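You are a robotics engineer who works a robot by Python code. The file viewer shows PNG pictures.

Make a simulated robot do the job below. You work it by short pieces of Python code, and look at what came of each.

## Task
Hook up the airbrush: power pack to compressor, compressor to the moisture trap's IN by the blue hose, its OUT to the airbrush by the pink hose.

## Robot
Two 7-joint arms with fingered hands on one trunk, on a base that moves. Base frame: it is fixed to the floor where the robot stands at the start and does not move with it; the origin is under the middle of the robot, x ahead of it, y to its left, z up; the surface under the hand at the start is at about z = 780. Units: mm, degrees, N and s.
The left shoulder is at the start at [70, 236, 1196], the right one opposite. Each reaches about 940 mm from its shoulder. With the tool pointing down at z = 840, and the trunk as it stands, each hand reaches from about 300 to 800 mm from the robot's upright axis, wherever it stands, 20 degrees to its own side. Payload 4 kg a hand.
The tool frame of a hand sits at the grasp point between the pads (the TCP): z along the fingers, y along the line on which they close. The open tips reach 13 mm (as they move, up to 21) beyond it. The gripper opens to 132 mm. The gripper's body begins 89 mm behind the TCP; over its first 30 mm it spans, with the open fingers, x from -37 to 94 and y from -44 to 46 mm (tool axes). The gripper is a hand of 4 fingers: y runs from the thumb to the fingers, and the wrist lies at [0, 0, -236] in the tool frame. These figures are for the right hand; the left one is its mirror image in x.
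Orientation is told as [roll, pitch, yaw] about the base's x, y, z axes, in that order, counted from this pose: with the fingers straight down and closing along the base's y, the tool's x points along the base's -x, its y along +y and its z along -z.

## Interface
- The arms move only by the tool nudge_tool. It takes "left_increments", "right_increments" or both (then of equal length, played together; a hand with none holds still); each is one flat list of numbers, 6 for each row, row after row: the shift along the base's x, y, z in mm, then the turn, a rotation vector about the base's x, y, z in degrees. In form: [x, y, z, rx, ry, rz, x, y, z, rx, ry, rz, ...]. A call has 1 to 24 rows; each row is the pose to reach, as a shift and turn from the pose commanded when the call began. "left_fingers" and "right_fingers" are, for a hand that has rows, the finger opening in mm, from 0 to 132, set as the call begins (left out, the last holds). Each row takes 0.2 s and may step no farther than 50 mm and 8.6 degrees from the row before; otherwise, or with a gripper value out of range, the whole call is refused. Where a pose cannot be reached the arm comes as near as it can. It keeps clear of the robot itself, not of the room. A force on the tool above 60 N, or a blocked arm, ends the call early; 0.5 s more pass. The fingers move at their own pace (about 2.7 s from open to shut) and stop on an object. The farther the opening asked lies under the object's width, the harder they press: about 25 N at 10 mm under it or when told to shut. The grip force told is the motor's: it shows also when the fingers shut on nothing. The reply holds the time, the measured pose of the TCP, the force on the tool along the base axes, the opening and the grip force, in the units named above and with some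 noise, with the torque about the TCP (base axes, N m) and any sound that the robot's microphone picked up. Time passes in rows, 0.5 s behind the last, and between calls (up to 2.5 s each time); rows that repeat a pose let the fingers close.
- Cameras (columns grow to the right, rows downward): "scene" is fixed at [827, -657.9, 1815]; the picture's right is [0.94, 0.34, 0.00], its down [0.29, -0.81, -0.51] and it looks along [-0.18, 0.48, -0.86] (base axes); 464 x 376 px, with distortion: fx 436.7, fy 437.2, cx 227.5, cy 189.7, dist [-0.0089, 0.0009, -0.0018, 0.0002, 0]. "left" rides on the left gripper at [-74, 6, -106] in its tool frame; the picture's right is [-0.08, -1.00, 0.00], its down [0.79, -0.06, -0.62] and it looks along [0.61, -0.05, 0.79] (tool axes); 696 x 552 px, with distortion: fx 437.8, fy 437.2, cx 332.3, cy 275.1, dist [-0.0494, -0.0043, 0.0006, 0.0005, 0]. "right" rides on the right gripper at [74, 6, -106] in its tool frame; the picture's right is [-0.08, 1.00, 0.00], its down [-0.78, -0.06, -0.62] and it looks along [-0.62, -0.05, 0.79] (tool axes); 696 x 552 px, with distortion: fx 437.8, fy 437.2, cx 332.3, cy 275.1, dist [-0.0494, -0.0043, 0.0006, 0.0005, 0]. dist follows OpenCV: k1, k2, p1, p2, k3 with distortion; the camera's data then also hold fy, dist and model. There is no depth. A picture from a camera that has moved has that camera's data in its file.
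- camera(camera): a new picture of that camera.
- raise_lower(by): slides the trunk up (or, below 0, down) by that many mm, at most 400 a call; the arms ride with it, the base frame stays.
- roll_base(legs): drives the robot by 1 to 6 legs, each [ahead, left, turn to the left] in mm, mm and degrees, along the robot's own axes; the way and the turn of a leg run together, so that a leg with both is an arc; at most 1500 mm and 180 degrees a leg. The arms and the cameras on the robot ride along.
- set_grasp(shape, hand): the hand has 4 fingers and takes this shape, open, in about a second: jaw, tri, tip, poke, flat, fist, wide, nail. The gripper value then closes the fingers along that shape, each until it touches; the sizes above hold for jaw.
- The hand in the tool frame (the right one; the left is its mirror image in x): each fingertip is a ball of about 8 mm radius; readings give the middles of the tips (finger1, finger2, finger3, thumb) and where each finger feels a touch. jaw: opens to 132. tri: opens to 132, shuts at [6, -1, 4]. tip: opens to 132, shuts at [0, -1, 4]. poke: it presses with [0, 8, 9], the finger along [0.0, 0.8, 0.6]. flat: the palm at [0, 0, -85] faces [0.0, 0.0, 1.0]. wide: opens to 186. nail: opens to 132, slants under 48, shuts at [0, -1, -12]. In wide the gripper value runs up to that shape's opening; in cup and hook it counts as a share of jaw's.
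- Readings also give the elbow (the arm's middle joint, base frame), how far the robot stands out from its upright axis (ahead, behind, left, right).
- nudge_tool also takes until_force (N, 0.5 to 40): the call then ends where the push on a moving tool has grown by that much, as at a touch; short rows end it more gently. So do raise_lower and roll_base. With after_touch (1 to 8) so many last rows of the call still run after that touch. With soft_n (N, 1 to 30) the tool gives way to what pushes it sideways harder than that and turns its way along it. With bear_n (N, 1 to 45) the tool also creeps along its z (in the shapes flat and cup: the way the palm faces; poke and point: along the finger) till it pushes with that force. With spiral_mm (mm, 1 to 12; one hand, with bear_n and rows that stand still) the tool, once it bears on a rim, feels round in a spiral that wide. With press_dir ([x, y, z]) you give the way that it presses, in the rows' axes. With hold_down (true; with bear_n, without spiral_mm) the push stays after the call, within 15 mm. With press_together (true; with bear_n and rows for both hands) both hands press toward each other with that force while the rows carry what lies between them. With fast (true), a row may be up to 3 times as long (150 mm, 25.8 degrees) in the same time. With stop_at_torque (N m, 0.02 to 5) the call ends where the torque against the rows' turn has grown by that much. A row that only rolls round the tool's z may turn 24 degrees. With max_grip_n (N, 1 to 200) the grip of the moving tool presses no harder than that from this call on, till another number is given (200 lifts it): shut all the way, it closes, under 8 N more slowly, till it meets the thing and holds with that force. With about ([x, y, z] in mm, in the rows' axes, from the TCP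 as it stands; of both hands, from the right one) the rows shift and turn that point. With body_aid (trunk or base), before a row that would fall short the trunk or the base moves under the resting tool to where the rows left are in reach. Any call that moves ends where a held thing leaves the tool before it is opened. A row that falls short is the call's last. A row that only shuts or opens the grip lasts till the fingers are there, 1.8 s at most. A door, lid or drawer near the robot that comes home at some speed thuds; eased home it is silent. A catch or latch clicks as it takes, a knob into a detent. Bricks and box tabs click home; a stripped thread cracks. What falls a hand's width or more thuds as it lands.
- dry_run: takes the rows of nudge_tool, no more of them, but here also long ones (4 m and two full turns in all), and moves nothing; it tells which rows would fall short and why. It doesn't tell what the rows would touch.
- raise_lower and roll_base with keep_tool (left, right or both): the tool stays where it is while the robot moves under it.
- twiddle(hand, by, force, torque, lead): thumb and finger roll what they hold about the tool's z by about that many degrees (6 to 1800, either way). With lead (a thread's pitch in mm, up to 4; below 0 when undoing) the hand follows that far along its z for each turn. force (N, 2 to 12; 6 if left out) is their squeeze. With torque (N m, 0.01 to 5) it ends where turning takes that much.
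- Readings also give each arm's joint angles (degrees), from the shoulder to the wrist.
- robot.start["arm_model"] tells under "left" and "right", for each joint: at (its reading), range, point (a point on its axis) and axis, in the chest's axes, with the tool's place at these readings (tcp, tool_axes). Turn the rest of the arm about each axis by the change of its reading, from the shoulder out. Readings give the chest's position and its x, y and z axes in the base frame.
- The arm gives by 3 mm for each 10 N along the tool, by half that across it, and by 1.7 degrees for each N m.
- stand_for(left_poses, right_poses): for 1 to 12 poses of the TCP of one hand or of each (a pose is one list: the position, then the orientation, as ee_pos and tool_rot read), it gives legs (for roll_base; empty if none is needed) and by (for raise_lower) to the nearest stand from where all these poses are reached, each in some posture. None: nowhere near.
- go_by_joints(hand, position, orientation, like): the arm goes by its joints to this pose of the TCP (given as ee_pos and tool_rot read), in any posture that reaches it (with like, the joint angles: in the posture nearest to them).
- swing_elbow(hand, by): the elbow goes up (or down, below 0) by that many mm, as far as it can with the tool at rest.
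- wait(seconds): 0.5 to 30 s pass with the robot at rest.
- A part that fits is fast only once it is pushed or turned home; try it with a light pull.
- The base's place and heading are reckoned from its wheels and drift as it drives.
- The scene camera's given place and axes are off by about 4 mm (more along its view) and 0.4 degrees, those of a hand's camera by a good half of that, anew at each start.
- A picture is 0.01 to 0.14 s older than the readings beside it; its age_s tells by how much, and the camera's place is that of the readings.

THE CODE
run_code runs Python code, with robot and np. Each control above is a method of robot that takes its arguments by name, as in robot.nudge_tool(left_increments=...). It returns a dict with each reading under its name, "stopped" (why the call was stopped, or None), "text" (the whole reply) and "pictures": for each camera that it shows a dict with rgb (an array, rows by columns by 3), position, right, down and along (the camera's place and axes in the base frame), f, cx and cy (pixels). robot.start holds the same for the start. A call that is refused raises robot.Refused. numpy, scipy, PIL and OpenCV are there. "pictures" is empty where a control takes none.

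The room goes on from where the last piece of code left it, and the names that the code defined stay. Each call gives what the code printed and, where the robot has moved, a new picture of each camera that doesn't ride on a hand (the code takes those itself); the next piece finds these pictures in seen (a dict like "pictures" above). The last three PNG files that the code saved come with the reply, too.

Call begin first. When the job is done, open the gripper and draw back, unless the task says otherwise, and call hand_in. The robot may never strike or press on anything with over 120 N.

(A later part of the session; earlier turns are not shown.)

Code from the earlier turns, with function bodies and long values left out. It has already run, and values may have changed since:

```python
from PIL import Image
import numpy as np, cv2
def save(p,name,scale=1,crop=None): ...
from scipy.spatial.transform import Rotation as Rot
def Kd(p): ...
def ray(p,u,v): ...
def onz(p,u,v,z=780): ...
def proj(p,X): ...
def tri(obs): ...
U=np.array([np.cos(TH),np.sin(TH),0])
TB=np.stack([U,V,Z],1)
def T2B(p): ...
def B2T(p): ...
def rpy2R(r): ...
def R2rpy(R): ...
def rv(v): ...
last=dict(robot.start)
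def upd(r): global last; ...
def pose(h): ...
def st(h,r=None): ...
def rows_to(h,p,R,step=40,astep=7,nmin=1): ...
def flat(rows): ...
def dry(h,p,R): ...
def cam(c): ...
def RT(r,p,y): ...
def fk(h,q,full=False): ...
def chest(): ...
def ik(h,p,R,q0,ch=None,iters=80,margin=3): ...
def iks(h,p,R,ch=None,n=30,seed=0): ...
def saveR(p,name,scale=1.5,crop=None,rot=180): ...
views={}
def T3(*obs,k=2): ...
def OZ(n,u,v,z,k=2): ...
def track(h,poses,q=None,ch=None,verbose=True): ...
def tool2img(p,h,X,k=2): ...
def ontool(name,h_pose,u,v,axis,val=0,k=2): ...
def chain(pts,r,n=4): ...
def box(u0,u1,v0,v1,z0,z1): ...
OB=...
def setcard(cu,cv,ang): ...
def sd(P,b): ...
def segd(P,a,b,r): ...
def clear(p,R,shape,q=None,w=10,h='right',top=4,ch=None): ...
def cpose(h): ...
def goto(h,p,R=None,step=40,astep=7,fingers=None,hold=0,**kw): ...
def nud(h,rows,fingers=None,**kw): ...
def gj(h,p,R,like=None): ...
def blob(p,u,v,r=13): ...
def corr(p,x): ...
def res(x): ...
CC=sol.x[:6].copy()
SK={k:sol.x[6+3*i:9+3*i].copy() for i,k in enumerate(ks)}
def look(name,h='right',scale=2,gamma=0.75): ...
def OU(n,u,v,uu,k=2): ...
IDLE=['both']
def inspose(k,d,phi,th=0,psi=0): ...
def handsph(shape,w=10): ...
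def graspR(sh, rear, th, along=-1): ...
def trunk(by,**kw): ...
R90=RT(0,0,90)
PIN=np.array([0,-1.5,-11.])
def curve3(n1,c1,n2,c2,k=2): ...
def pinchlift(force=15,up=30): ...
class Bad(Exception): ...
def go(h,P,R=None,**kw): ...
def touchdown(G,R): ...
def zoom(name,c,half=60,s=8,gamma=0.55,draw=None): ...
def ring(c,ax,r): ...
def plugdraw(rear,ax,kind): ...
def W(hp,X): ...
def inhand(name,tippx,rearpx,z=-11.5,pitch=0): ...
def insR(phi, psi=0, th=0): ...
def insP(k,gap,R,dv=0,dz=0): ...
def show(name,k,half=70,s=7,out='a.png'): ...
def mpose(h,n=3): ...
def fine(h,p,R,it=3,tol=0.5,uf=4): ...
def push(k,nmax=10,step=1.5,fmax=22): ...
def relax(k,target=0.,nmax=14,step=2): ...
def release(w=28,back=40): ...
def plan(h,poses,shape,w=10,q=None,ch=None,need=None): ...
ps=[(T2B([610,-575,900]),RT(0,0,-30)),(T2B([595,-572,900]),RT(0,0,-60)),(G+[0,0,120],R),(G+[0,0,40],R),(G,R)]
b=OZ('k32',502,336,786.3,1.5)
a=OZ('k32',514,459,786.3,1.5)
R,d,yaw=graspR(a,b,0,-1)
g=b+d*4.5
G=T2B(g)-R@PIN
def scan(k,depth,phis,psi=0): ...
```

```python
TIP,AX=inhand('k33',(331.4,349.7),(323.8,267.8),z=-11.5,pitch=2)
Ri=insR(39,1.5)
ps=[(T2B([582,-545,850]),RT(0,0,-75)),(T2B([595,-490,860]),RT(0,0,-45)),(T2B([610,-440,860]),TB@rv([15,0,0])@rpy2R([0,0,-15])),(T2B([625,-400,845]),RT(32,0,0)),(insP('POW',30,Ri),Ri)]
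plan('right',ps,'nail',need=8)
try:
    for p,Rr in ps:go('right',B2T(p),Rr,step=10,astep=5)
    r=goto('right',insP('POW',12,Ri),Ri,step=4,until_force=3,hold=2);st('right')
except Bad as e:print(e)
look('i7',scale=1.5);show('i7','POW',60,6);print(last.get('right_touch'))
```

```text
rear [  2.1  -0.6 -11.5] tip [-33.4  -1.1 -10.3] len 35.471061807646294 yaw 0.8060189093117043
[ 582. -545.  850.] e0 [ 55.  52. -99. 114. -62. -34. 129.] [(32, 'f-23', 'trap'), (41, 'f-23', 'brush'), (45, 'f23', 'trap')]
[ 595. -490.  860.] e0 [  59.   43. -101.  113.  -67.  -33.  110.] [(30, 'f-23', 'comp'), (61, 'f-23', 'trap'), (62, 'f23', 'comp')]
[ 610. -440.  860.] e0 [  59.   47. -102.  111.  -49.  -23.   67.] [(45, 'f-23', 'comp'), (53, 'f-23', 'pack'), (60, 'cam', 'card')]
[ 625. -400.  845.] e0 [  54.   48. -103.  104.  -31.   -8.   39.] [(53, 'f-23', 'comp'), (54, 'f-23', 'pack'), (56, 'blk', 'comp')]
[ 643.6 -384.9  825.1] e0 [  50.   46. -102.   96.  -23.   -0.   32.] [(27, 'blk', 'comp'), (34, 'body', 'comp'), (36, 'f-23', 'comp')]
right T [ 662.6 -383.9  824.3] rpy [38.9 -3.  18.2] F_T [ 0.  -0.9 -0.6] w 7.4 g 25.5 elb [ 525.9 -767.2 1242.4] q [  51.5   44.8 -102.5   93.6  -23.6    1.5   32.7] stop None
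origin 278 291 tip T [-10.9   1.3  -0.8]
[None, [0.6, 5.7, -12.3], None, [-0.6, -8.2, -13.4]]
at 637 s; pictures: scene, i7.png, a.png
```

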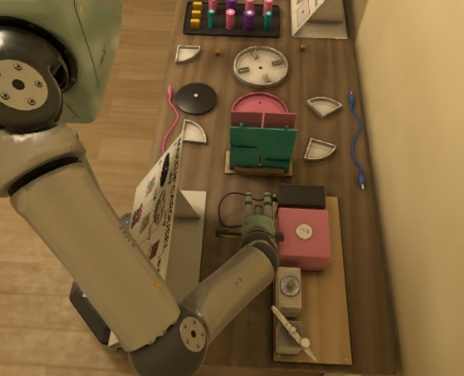

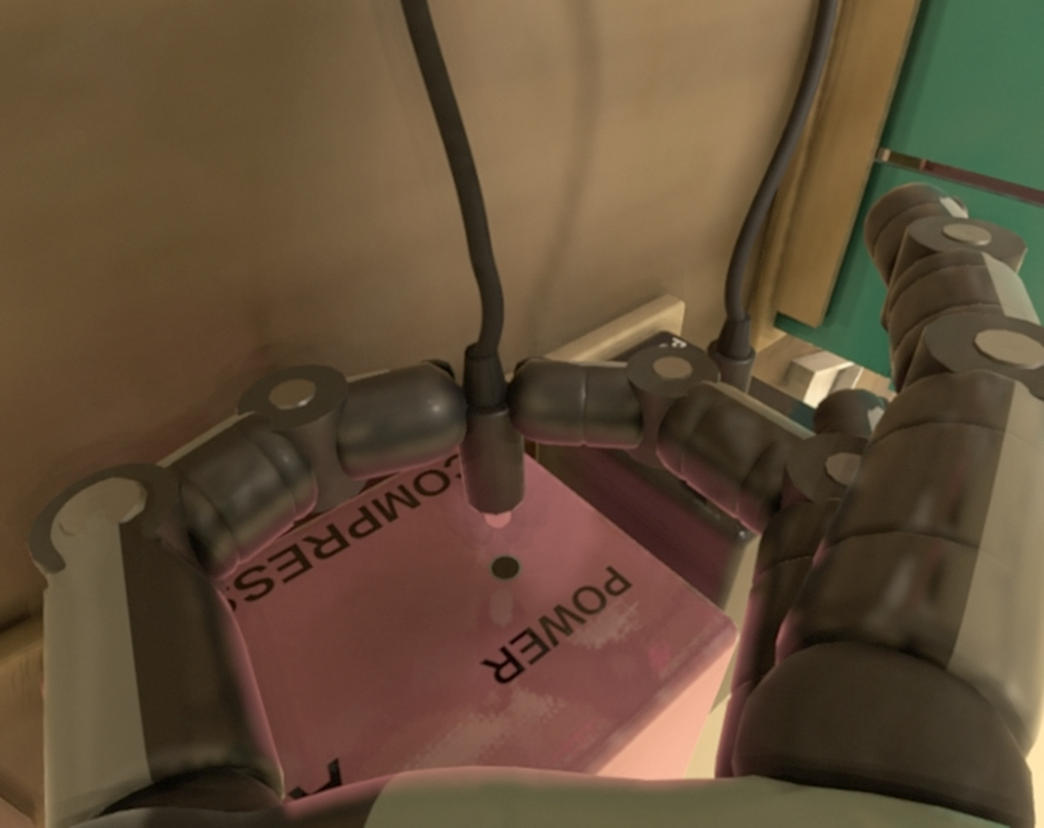

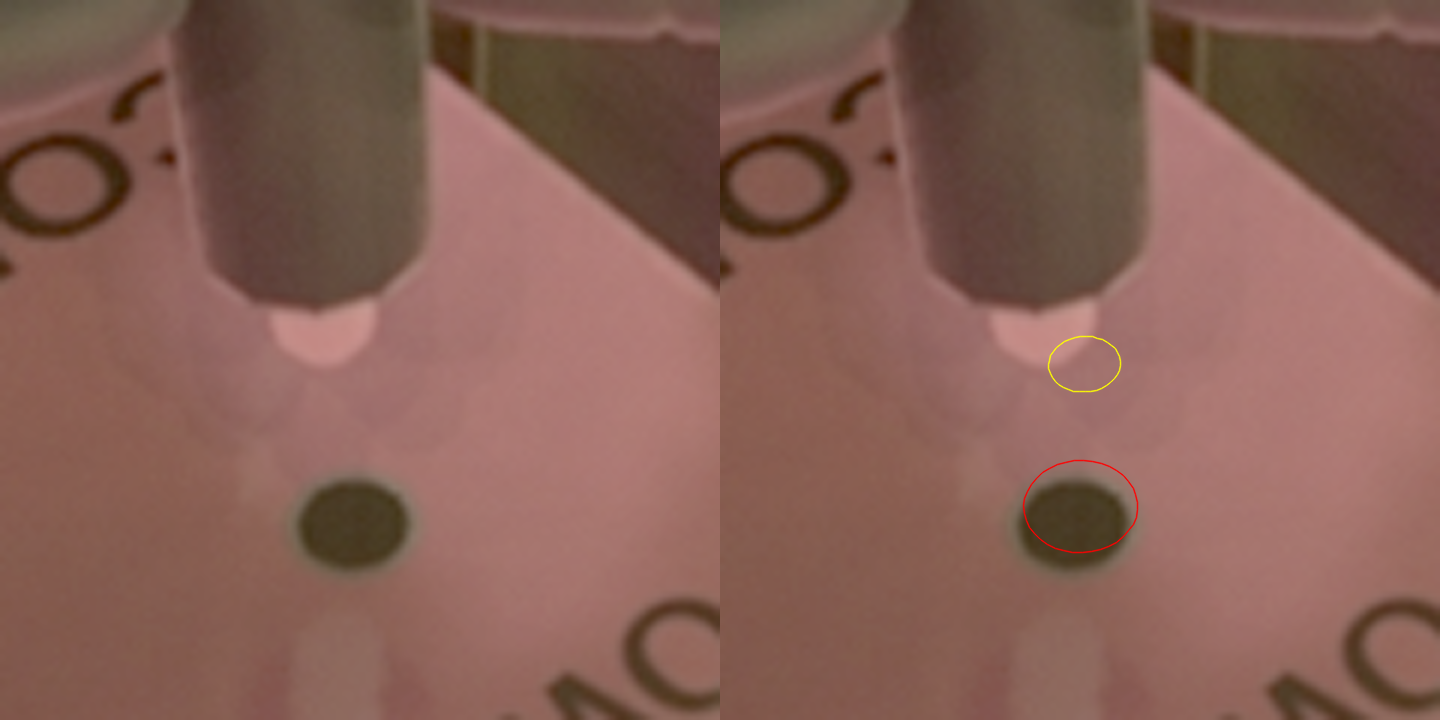

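```python
def CM(p):return np.stack([p['right'],p['down'],p['along']],1)
Ts=[];Rs=[]
for n,p in views.items():
    if p.get('cc') and p.get('tool') is not None:
        Ts.append(p['tool'][1].T@(p['position']-p['tool'][0]));Rs.append(p['tool'][1].T@CM(p))
CT=np.mean(Ts,0);CR=Rot.from_matrix(Rs).mean().as_matrix();print(CT,np.std(Ts,0),len(Ts))
def look(name,h='right',scale=2,gamma=0.75):
    upd(robot.wait(seconds=0.5));p=cam(h);p['tool']=pose(h) if h!='scene' else None
    if h=='right':
        p=corr(p,CC);p['cc']=True;R=CM(p)@CR.T;p['tool']=(p['position']-R@CT,R)
    views[name]=p;im=(255*(p['rgb']/255.)**gamma).astype(np.uint8)
    if scale:save({'rgb':im},name+'.png',scale)
    return p
for n,p in views.items():
    if p.get('cc'):R=CM(p)@CR.T;p['tool']=(p['position']-R@CT,R)
print('A:');inhand('i1',(262+376/6-.4,276+364/6-.4),(322.3,249.3),z=-11.5,pitch=2)
TIP,AX=inhand('k33',(331.4,349.7),(323.8,267.8),z=-11.5,pitch=2)
def offset(name,k,px=None):
    p=views[name]
    if px is None:
        u,v=proj(p,T2B(SK[k]))[0];g=cv2.GaussianBlur(p['rgb'].astype(float).sum(2),(0,0),2.5);u0,v0=int(u),int(v)
        w=g[v0-7:v0+8,u0-7:u0+8];j,i=np.unravel_index(w.argmin(),w.shape);px=blob(p,u0-7+i,v0-7+j,16)
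    H=OU(name,*px,SK[k][0],k=1);t=B2T(W(p['tool'],TIP));a=B2T(p['tool'][1]@AX)
    print('hole px',np.array(px),'H-SK',H-SK[k],'hole-tip',H-t,'axis',np.degrees(a[1:]));return H-t
o=offset('i7','POW')
Ri=insR(39,1.5);Rc=cpose('right')[1];w=Rot.from_matrix(Ri@Rc.T).as_rotvec(degrees=True);print(w)
d=T2B([o[0]-7,o[1],o[2]]);nud('right',[list(d/2)+[0,0,0],list(d)+[0,0,0],list(d)+[0,0,0]])
look('i8',scale=0);o=offset('i8','POW');show('i8','POW',50,7)
```

```text
[  76.3    7.1 -109.3] [0.7 0.8 1. ] 34
A:
rear [  9.5  -0.7 -11.5] tip [-25.2  -3.2 -10.3] len 34.80101035716596 yaw 4.068193964077888
rear [  3.2  -0.8 -11.5] tip [-31.7  -1.4 -10.3] len 34.926661482418346 yaw 0.8579705953186468
hole px [336.1 378.3] H-SK [ 0.  -1.3  0.8] hole-tip [12.5 -0.5  2.6] axis [1.4 1. ]
[ 0.  -0.1  0. ]
hole px [332.4 362.1] H-SK [ 0.  -0.1  1.2] hole-tip [6.5 0.2 0. ] axis [1.3 0.9]
origin 281 299 tip T [-6.5 -0.3  1.2]
at 638 s; pictures: scene, a.png
```

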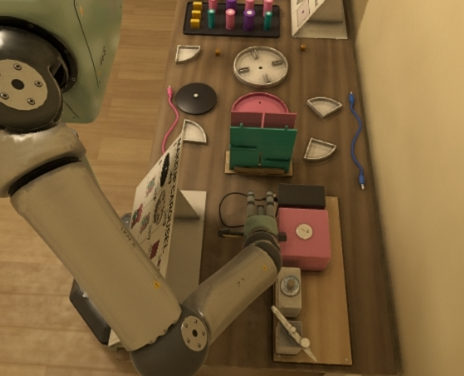

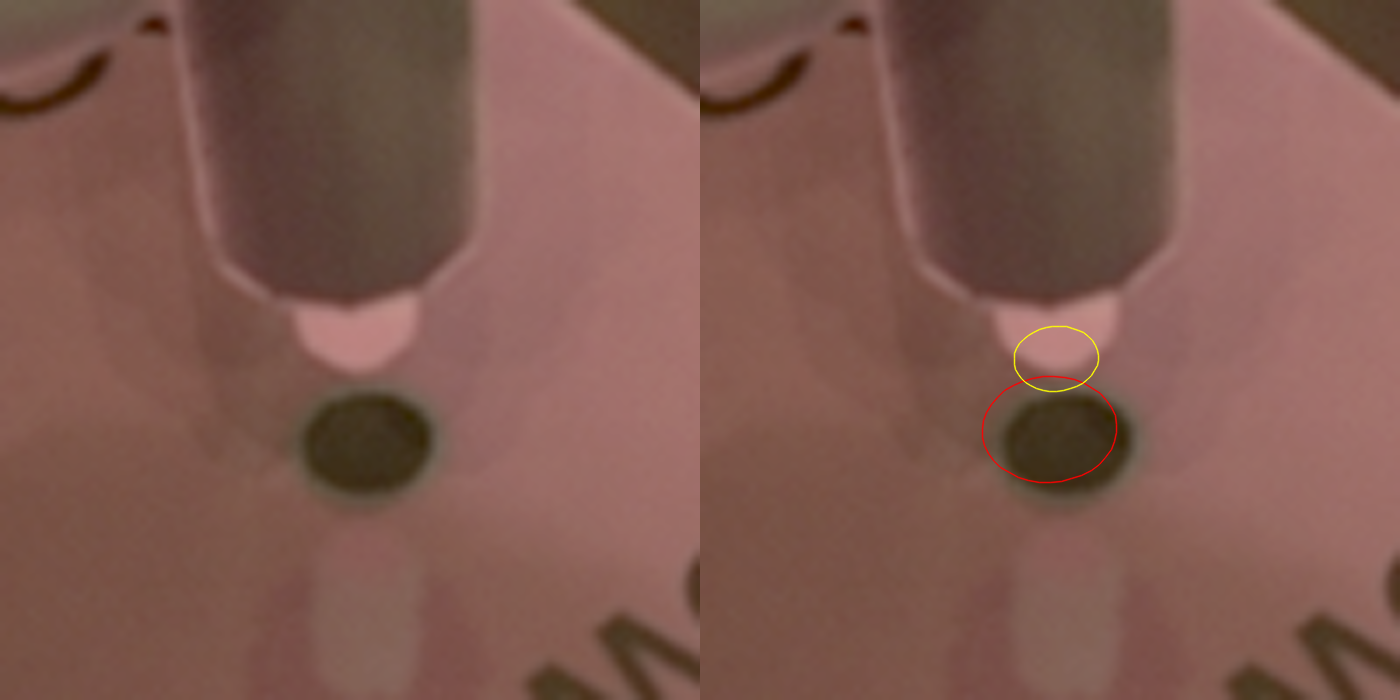

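```python
r=nud('right',[list(U*1*i)+[0,0,0] for i in range(1,15)],until_force=4);st('right')
look('i9',scale=0);show('i9','POW',50,7,'b.png')
```

```text
right T [ 678.7 -386.4  827.1] rpy [38.8 -3.1 18.1] F_T [-0.6  0.3 -0.1] w 7.7 g 24.7 elb [ 535.6 -760.9 1244.5] q [  52.4   43.8 -101.7   91.4  -25.     3.2   32.9] stop stopped in row 14 (right hand): the force on the tool changed by as much as was asked; the commanded pose now lies on the row's line, as far along as the tool got
origin 281 299 tip T [ 3.5 -0.4 -0. ]
at 642 s; pictures: scene, b.png
```

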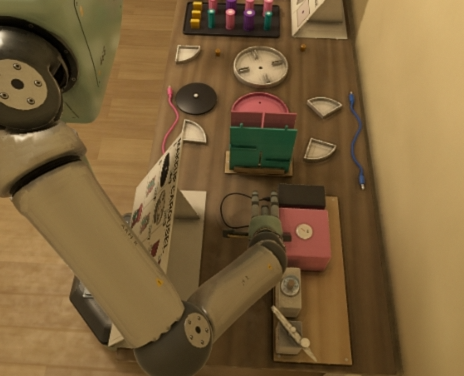

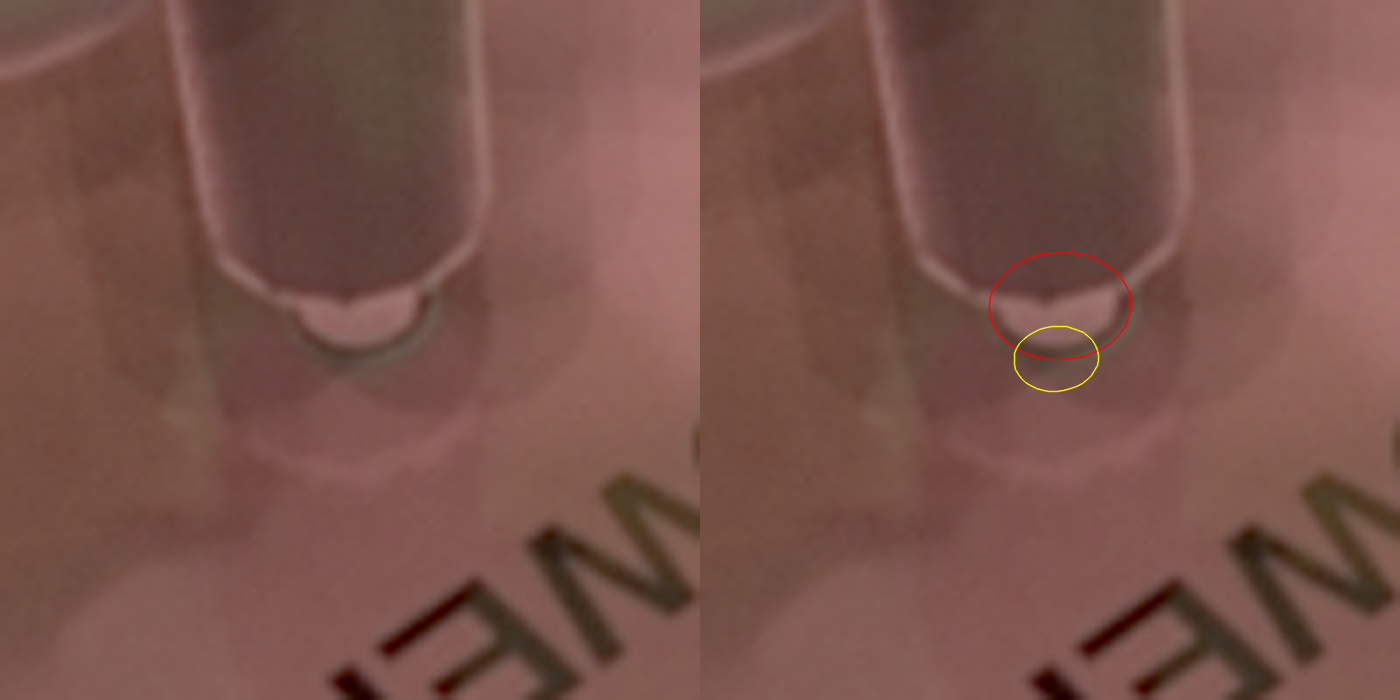

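```python
def push(k,nmax=10,step=1.5,fmax=22):
    for i in range(nmax):
        r=nud('right',[list(U*step)+[0,0,0]]*4)
        F=B2T(r.get('right_mean force',r['right_ft_force']));hp=pose('right')
        snd=[l for l in r['text'].split('\n') if 'sound' in l or 'click' in l]
        tc=r.get('right_touch') or [None]*4
        print(i,'tip',B2T(W(hp,TIP))-SK[k],'F',F,'Tq',np.round(B2T(r['right_ft_torque']),2).tolist(),'w',r['right_gripper_width'],r['right_grip_force'],snd,r['stopped'],tc[0],tc[2])
        if r['stopped'] or -F[0]>fmax or tc[2] is not None:break
push('POW',14,1.7,15)
look('i10',scale=1.5);show('i10','POW',60,6);print(last.get('right_touch'))
```

```text
0 tip [ 3.5 -1.7 -0.4] F [-3.5  0.6  0.6] Tq [-0.02, -0.09, -0.04] w 7.7 25.4 [] None None None
1 tip [ 3.7 -1.2 -0.5] F [-4.8  0.1  0.6] Tq [-0.0, -0.08, 0.0] w 7.6 24.6 [] None None None
2 tip [ 5.6 -0.6 -0.7] F [-5.8  0.1  0.4] Tq [-0.02, -0.06, -0.04] w 7.6 25.5 [] None None None
3 tip [ 6.  -0.7 -0.8] F [-7.1  0.8  0.8] Tq [-0.05, -0.11, -0.03] w 7.6 25.1 [] None None None
4 tip [ 5.6  0.1 -0.8] F [-9.6  0.6  1.2] Tq [-0.04, -0.12, -0.04] w 7.6 25.1 [] None None None
5 tip [ 7.7 -0.6  0.4] F [-11.2   0.1   0.8] Tq [0.0, -0.13, -0.11] w 7.6 25.0 [] None None None
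6 tip [ 8.1 -0.4  0. ] F [-13.5  -0.6   2. ] Tq [-0.0, -0.17, -0.07] w 7.7 25.1 [] None None None
7 tip [ 8.3 -0.4 -1. ] F [-15.   -0.6   1.1] Tq [0.02, -0.2, -0.13] w 7.7 24.6 [] None None None
origin 271 289 tip T [10.4  0.4 -1. ]
[None, [0.5, 4.3, -11.7], None, [-1.0, -7.8, -12.8]]
at 650 s; pictures: scene, i10.png, a.png
```

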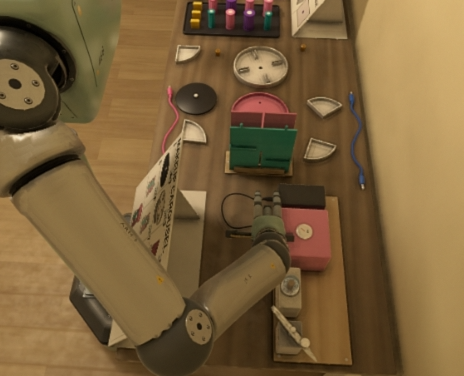

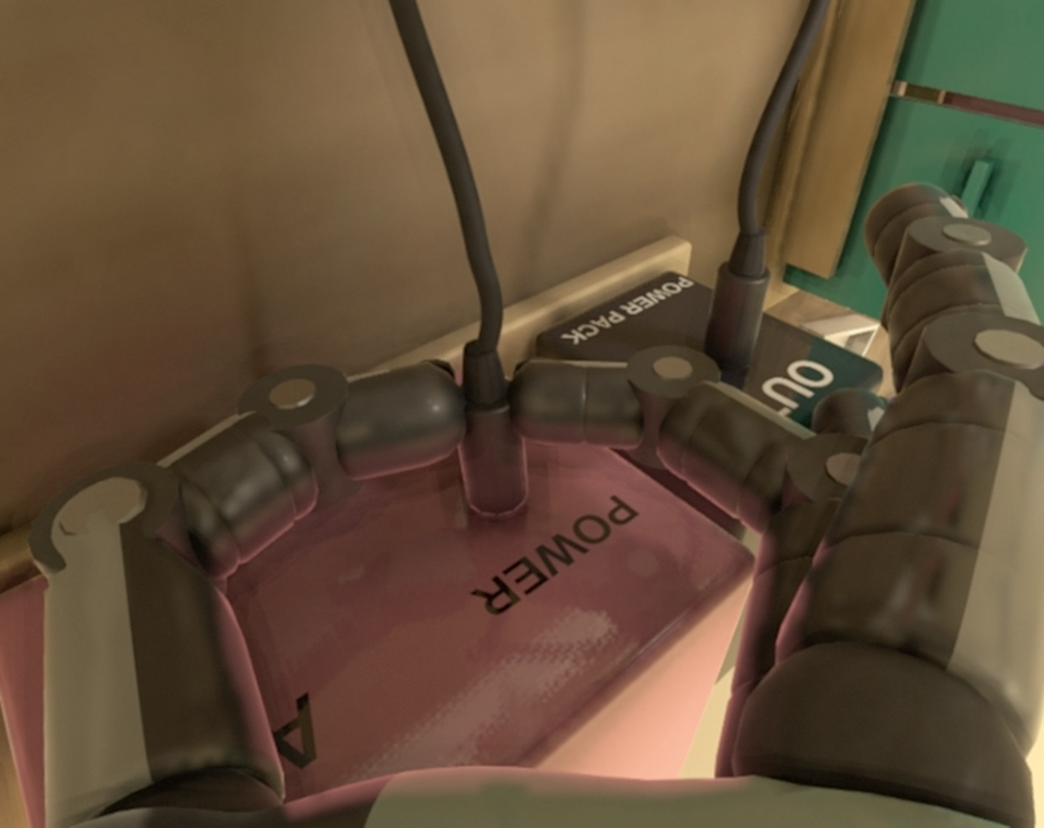

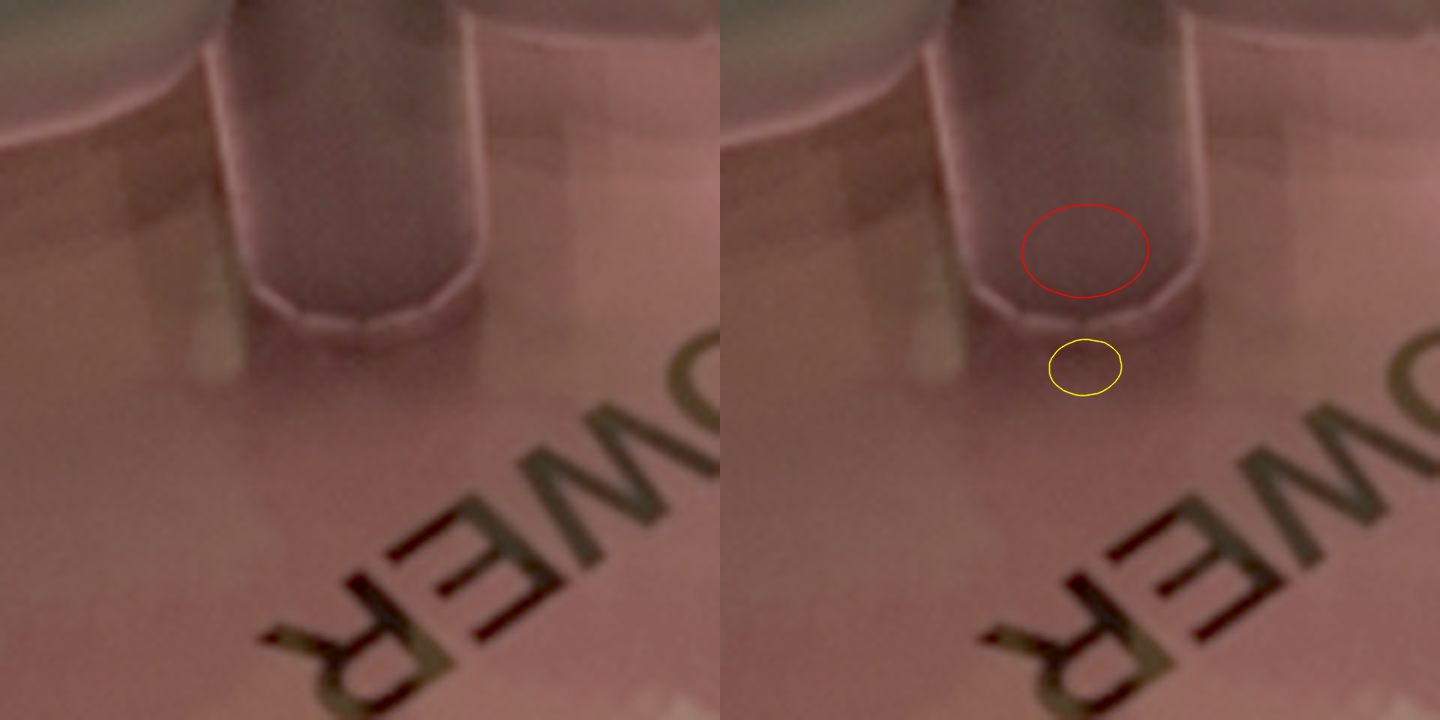

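```python
push('POW',2,1.5,17);relax('POW',2.0);push('POW',7,2,11);relax('POW',-2.5)
release()
p,R=cpose('right');goto('right',p+T2B([-35,-20,25]),R,step=10);look('i11',scale=1.5)
```

```text
0 tip [9.9 0.  0.3] F [-12.   -0.4   1.6] Tq [-0.02, -0.15, -0.11] w 7.7 24.8 [] None None None
1 tip [10.1  0.3  0.2] F [-15.3  -0.9   2.6] Tq [0.01, -0.23, -0.17] w 8.0 24.9 [] None None [-26.9, 74.5, 7.8]
back 0 tip [10.1  0.4  0.1] F [-13.3  -0.4   3.5]
back 1 tip [9.9 0.4 0.4] F [-9.1 -0.7  2.8]
back 2 tip [9.7 0.  0.7] F [-6.   0.5  2. ]
back 3 tip [10.2 -1.  -1.1] F [-4.4  0.5  0.7]
back 4 tip [10.  -1.1 -1.2] F [-1.1  0.8  1.4]
back 5 tip [ 9.6 -1.1 -1.1] F [2.8 1.3 0.2]
0 tip [ 9.8 -1.3 -1. ] F [0.9 0.9 0.3] Tq [-0.03, 0.02, 0.0] w 7.7 24.9 [] None None None
1 tip [10.  -1.1 -1.2] F [-2.5  0.6  0.9] Tq [-0.0, -0.07, -0.04] w 7.7 24.6 [] None None None
2 tip [10.2 -1.1 -1.3] F [-5.5  0.   0.8] Tq [0.03, -0.08, -0.02] w 7.7 25.1 [] None None None
3 tip [10.3 -1.  -1.3] F [-7.3 -0.1  1.4] Tq [-0.01, -0.1, -0.04] w 7.7 25.2 [] None None None
4 tip [10.5 -0.7 -1.5] F [-9.9 -0.2  1.7] Tq [-0.01, -0.14, -0.08] w 7.8 25.3 [] None None None
5 tip [10.6 -0.6 -1.7] F [-13.1  -0.8   2.7] Tq [-0.02, -0.19, -0.13] w 7.7 25.6 [] None None [-27.3, 74.0, 9.6]
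back 0 tip [10.5 -0.5 -1.6] F [-10.5  -0.7   2.4]
back 1 tip [10.4 -0.6 -1.5] F [-7.5 -0.3  1.6]
back 2 tip [10.3 -0.6 -1.4] F [-6.  -0.2  1.4]
back 3 tip [10.1 -0.8 -1.3] F [-3.4  0.7  1.4]
back 4 tip [ 9.9 -1.1 -0.9] F [-1.   0.9  0.4]
right T [ 679.3 -410.3  856.3] rpy [38.8 -3.  18.2] F_T [0.2 0.4 0.6] w 28.3 g 0.0 elb [ 521.4 -785.6 1267.2] q [ 54.3  49.3 -99.7  96.7 -28.3   3.7  33.2] stop None
at 675 s; pictures: scene, i11.png
```

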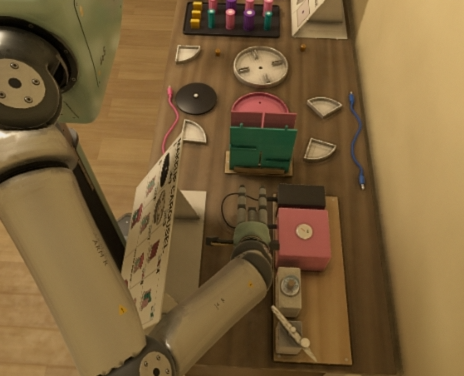

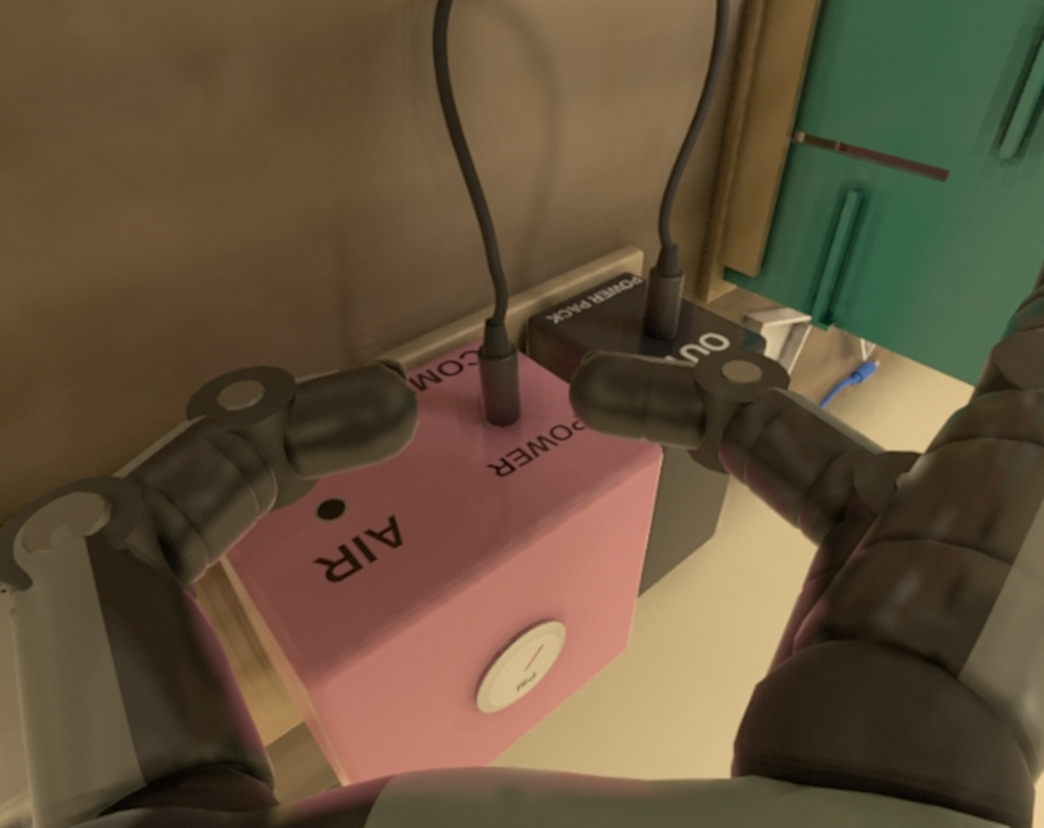

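```python
go('right',[660,-420,1000],RT(0,0,0),step=20);st('right')
c,C=chest();IDLE[0]='open'
OB['tray1']=box(795,885,-150,-65,780,802)
for dz,dv in ((-120,0),(-150,0),(-100,150)):
    ch=(c+T2B([0,dv,dz]),C);print(dz,dv)
    q=plan('right',[(T2B([800,-330,1000]),RT(0,0,0)),(T2B([900,-240,950]),RT(0,-10,0)),(T2B([966,-220,795]),RT(0,-25,0)),(T2B([910,-220,795]),RT(0,-25,0))],'poke',ch=ch)
    plan('right',[(T2B([890,-220,900]),R90),(T2B([890,-220,778]),R90)],'nail',26,q=q,ch=ch)
```

```text
right T [ 660.3 -419.9 1000.7] rpy [ 0.2  0.1 17.3] F_T [ 0.6 -0.2  0.6] w 28.3 g 0.0 elb [ 634.  -694.8 1385. ] q [  85.9   30.5 -104.6  117.7  -76.6  -10.9   86. ] stop None
-120 0
[ 800. -330. 1000.] e0 [ 100.   11. -102.   84.  -81.   11.   72.] [(85, 'f23', 'rack'), (93, 'f0', 'rack'), (104, 'f-23', 'rack')]
[ 900. -240.  950.] e0 [  95.  -11. -111.   48.  -71.    9.   62.] [(46, 'blk', 'wall'), (58, 'f-23', 'wall'), (68, 'body', 'wall')]
[ 966. -220.  795.] e0 [ 64. -20. -69.  14. -39. -39.   4.] [(-2, 'f-23', 'wall'), (9, 'th', 'wall'), (10, 'blk', 'wall')]
[ 910. -220.  795.] e0 [ 62.  -8. -81.  45. -54. -44.  33.] [(12, 'f23', 'tray1'), (16, 'cam', 'rack'), (21, 'f0', 'tray1')]
[ 890. -220.  900.] e14 [  95.  -20. -135.   40.  -56.   37.  -19.] [(23, 'f-23', 'rack'), (28, 'th', 'wall'), (41, 'f23', 'rack')]
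[ 890. -220.  778.] e33 [  82.  -20. -144.   36.  -43.   32.  -15.] [(20, 'f23', 'board'), (23, 'f-23', 'rack'), (28, 'th', 'wall')]
-150 0
[ 800. -330. 1000.] e0 [ 105.   11. -103.   84.  -81.   15.   73.] [(85, 'f23', 'rack'), (93, 'f0', 'rack'), (104, 'f-23', 'rack')]
[ 900. -240.  950.] e0 [  99.  -11. -112.   51.  -72.   12.   63.] [(46, 'blk', 'wall'), (58, 'f-23', 'wall'), (68, 'body', 'wall')]
[ 966. -220.  795.] e0 [ 70. -20. -88.  17. -52. -26.  27.] [(-2, 'f-23', 'wall'), (9, 'th', 'wall'), (10, 'blk', 'wall')]
[ 910. -220.  795.] e0 [ 70.  -8. -92.  49. -60. -35.  47.] [(12, 'f23', 'tray1'), (16, 'cam', 'rack'), (21, 'f0', 'tray1')]
[ 890. -220.  900.] e12 [  98.  -20. -135.   42.  -57.   39.  -19.] [(23, 'f-23', 'rack'), (28, 'th', 'wall'), (41, 'f23', 'rack')]
[ 890. -220.  778.] e28 [  86.  -20. -144.   39.  -43.   34.  -13.] [(20, 'f23', 'board'), (23, 'f-23', 'rack'), (28, 'th', 'wall')]
-100 150
[ 800. -330. 1000.] e0 [  99.   32. -103.   94.  -81.    7.   62.] [(85, 'f23', 'rack'), (93, 'f0', 'rack'), (104, 'f-23', 'rack')]
[ 900. -240.  950.] e0 [  93.   14. -106.   71.  -71.   -1.   58.] [(46, 'blk', 'wall'), (58, 'f-23', 'wall'), (68, 'body', 'wall')]
[ 966. -220.  795.] e0 [  76.    5. -115.   51.  -45.  -14.   49.] [(-2, 'f-23', 'wall'), (9, 'th', 'wall'), (10, 'blk', 'wall')]
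[ 910. -220.  795.] e0 [  77.   11. -115.   69.  -47.  -23.   56.] [(12, 'f23', 'tray1'), (16, 'cam', 'rack'), (21, 'f0', 'tray1')]
[ 890. -220.  900.] e0 [  98.   -1. -136.   60.  -52.   29.  -23.] [(23, 'f-23', 'rack'), (28, 'th', 'wall'), (41, 'f23', 'rack')]
[ 890. -220.  778.] e0 [  82.   -7. -143.   41.  -45.   30.  -25.] [(20, 'f23', 'board'), (23, 'f-23', 'rack'), (28, 'th', 'wall')]
at 677 s; pictures: scene
```

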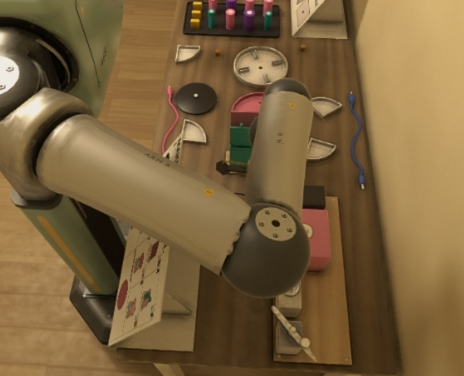

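```python
go('right',[800,-520,1150],RT(0,0,0),step=30)
r=upd(robot.roll_base(legs=[[0,165,0]]));CMD={'left':None,'right':None};print(r['stopped'],r['robot x, y, heading'])
trunk(-100);st('right');st('left')
upd(robot.set_grasp(shape='poke',hand='right'))
go('right',[870,-260,1000],RT(0,5,0),step=25);st('right');look('k34')
```

```text
None [285.8, -53.0, 17.0]
None [ 255.  -134.5 1318.9]
right T [ 797.3 -348.5 1051.9] rpy [ 0.1  0.  17.4] F_T [ 0.4 -0.8  0.2] w 28.3 g 0.0 elb [ 598.3 -547.9 1438.4] q [ 116.    34.5 -120.4   99.9  -71.5   18.4   62.4] stop None
left T [ 329.4  460.9 1012. ] rpy [  0.1   0.  156.7] F_T [ 0.6  0.3 -0.5] w 131.7 g 0.0 elb [ 114.9  335.5 1467.9] q [ 55.2 143.2 -88.4 125.9 -57.6  10.6 -54.2] stop None
right T [ 869.4 -257.9 1000.6] rpy [-0.3  5.1 17.4] F_T [0.1 0.7 0. ] w 0.0 g 0.1 elb [ 660.9 -416.  1391.7] q [ 104.9   11.6 -122.1   68.1  -71.2   28.2   55.4] stop None
at 688 s; pictures: scene, k34.png
```

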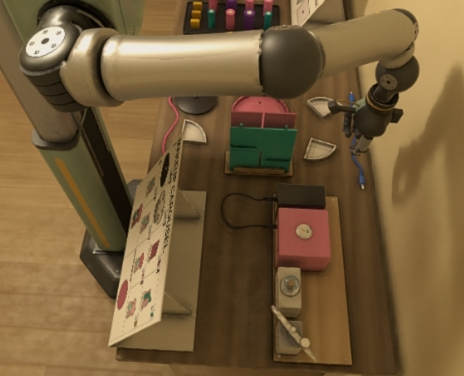

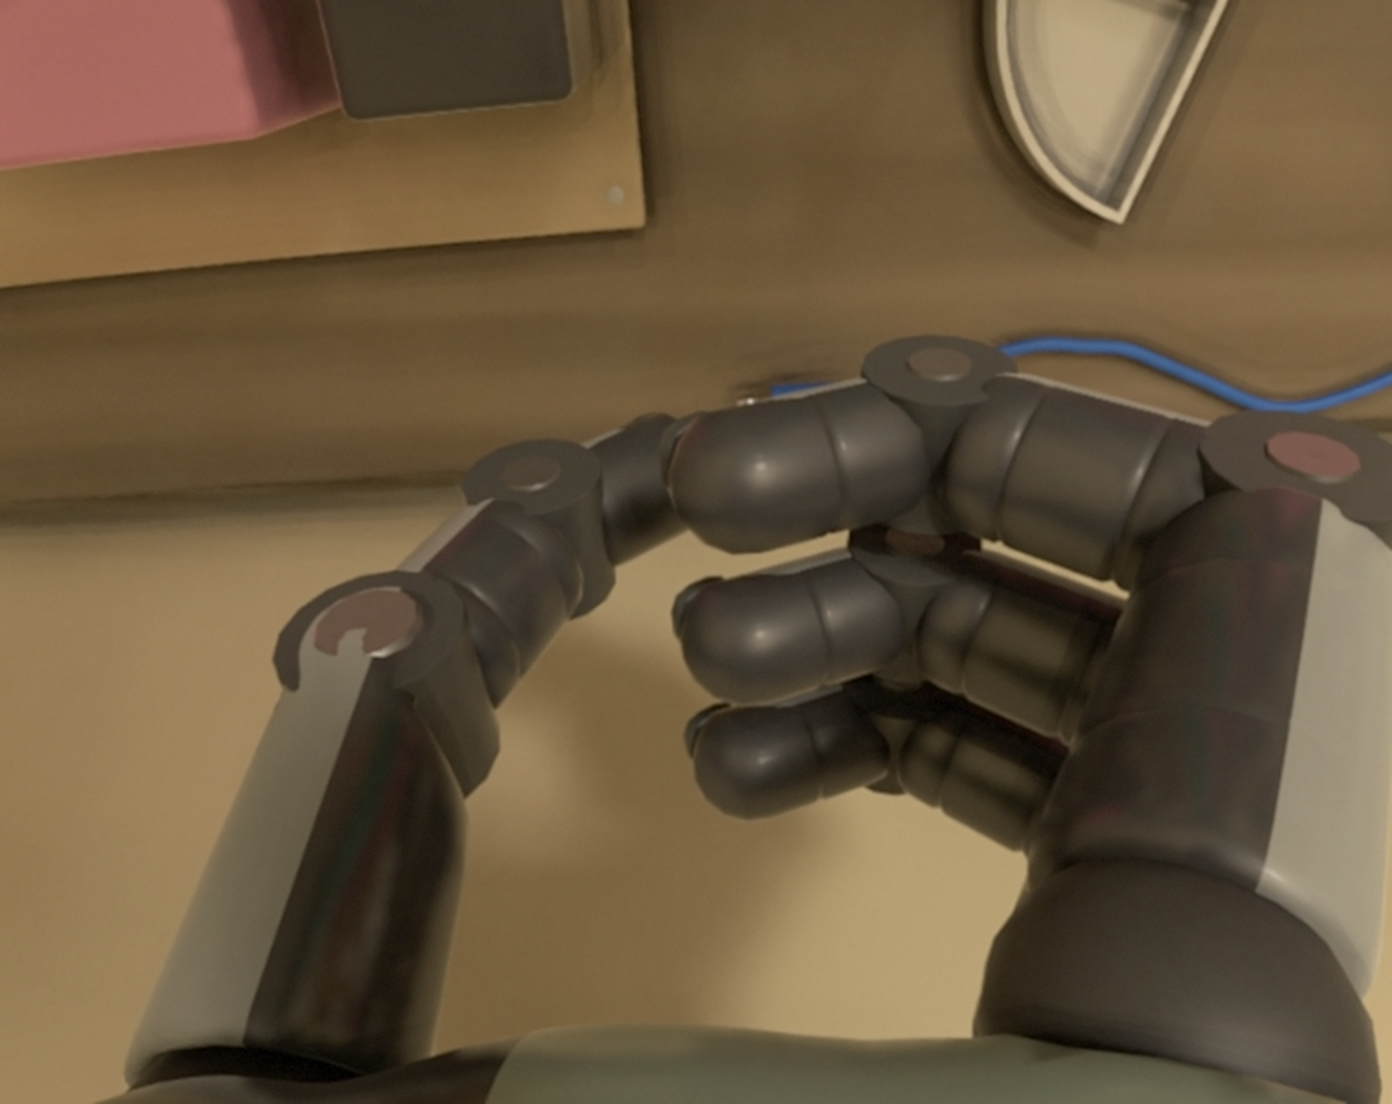

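```python
print('board',OZ('k34',645,227,791),'pack',OZ('k34',572,98,863),'tray',OZ('k34',1122,223,800),OZ('k34',985,30,800),'tbl',OZ('k34',200,489,780),'plug',OZ('k34',772,398,786.5))
DR=TB@rv([0,-21,0])@rpy2R([0,0,20])
ps=[(T2B([920,-225,930]),DR),(T2B([965,-220,860]),DR),(T2B([966,-220,795]),DR),(T2B([910,-225,795]),DR)]
plan('right',ps,'poke',need=3)
go('right',[920,-225,930],DR,step=15);go('right',[960,-220,860],DR,step=10,until_force=3);look('k35',scale=1.5)
```

```text
board [ 874.1 -269.5  791. ] pack [ 824.  -282.2  863. ] tray [ 881.4 -101.8  800. ] [ 818.4 -156.6  800. ] tbl [ 973.1 -478.8  780. ] plug [ 945.7 -224.4  786.5]
[ 920. -225.  930.] e0 [ 100.   13. -126.   81.  -50.   -5.   50.] [(51, 'blk', 'wall'), (51, 'f-23', 'wall'), (55, 'th', 'wall')]
[ 965. -220.  860.] e0 [  90.    5. -130.   60.  -44.   -0.   42.] [(6, 'blk', 'wall'), (6, 'f-23', 'wall'), (10, 'th', 'wall')]
[ 966. -220.  795.] e0 [  81.    1. -132.   49.  -39.    1.   40.] [(5, 'blk', 'wall'), (5, 'f-23', 'wall'), (9, 'th', 'wall')]
[ 910. -225.  795.] e0 [  85.    8. -131.   69.  -40.  -10.   45.] [(20, 'f0', 'tray1'), (21, 'cam', 'pack'), (23, 'f23', 'tray1')]
at 694 s; pictures: scene, k35.png
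```

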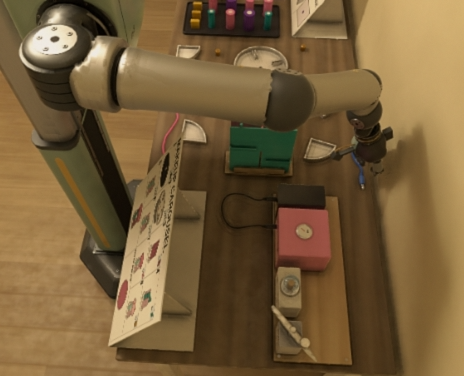

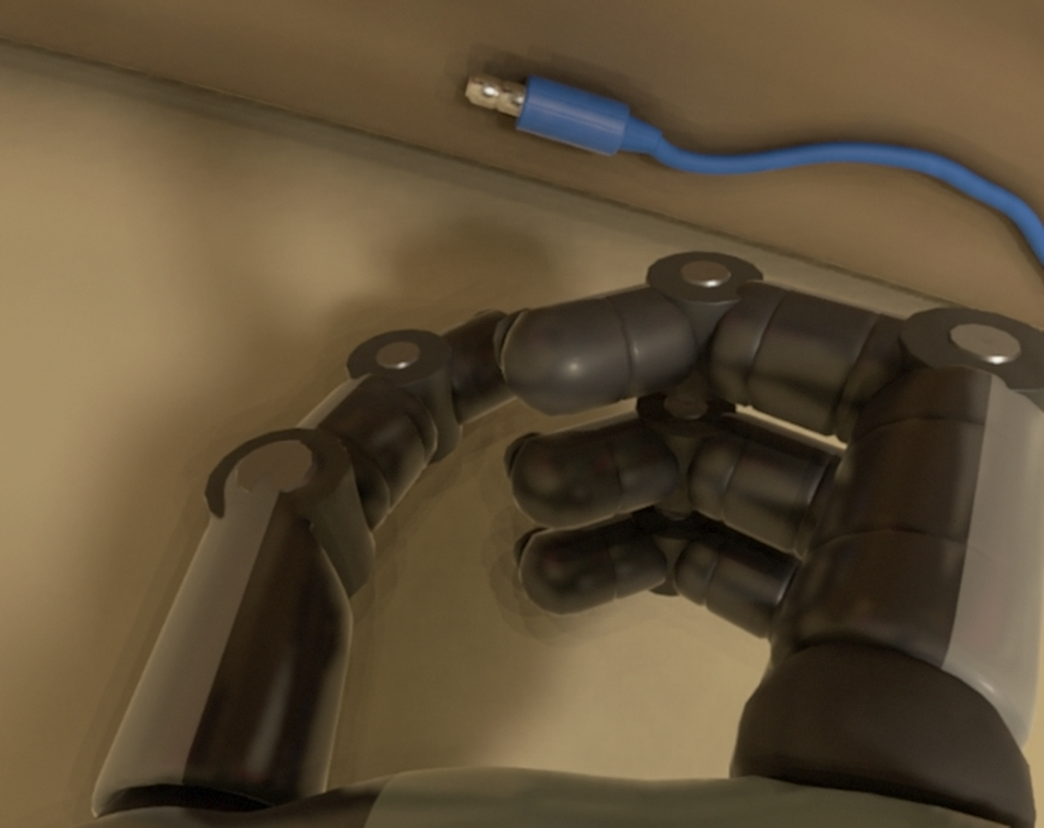

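```python
a=OZ('k35',525,103,786.5,1.5);b=OZ('k35',622,129,786.5,1.5);print(a,b);c=(a+b)/2
go('right',[c[0]+14.5,c[1]+1,812],DR,step=6,until_force=3)
r=goto('right',T2B([c[0]+14.5,c[1]+1,786]),DR,step=1.5,until_force=2.5);st('right')
z=cpose('right')[0][2];print(z)
if z<798:
    goto('right',T2B([908,c[1]-3,z+1]),DR,step=3,until_force=8);st('right')
    go('right',[914,c[1]-3,z+6],DR,step=5);go('right',[900,-225,930],RT(0,0,0),step=15)
look('k36',scale=1.5)
```

```text
[ 947.2 -223.3  786.5] [ 946.2 -198.   786.5]
STOP/short stopped in row 12 (right hand): the force on the tool changed by as much as was asked; the commanded pose now lies on the row's line, as far along as the tool got 13.2 0.0 []
right T [ 960.7 -210.7  799.1] rpy [ -7.5 -19.7  38.7] F_T [0.6 1.  2.7] w 0.0 g 0.0 elb [ 658.6 -365.5 1236.8] q [  78.3    3.1 -122.    49.   -44.2   -5.7   33. ] stop stopped in row 12 (right hand): the force on the tool changed by as much as was asked; the commanded pose now lies on the row's line, as far along as the tool got
799.25
at 701 s; pictures: scene, k36.png
```

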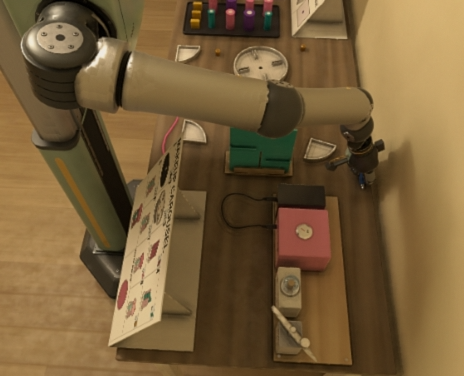

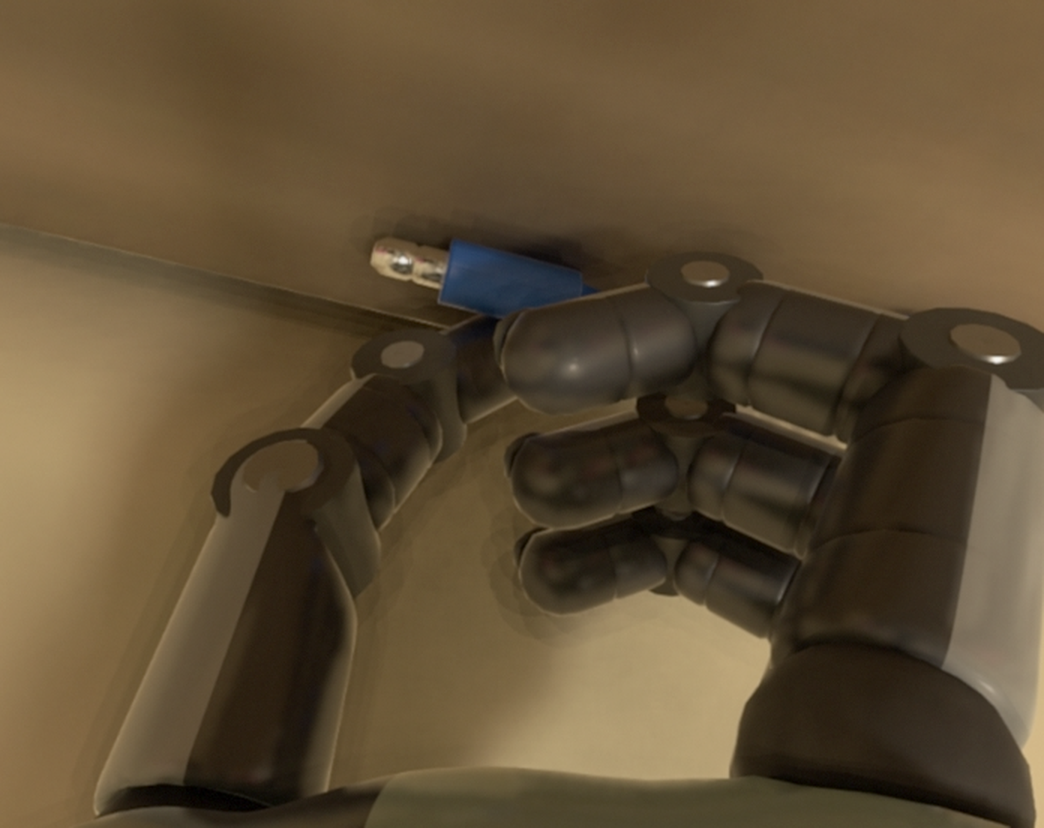

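```python
r=upd(robot.wait(seconds=0.5));print(r.get('right_touch'),r.get('right_mean force'))
goto('right',T2B([908,c[1]-3,799]),DR,step=3,until_force=8);st('right');look('k37',scale=1.2)
go('right',[914,c[1]-3,808],DR,step=5);go('right',[900,-225,930],RT(0,0,0),step=15)
look('k36',scale=1.5)
```

```text
[None, None, None, [6.7, 3.0, 7.3]] [0.32, 0.37, 1.04]
right T [ 908.3 -211.5  799.9] rpy [ -7.5 -19.7  38.7] F_T [-0.5  0.6  0.7] w 0.0 g 0.0 elb [ 658.4 -407.  1248.9] q [  80.1   10.3 -120.3   67.2  -45.8  -15.7   38.9] stop None
at 710 s; pictures: scene, k37.png, k36.png
```

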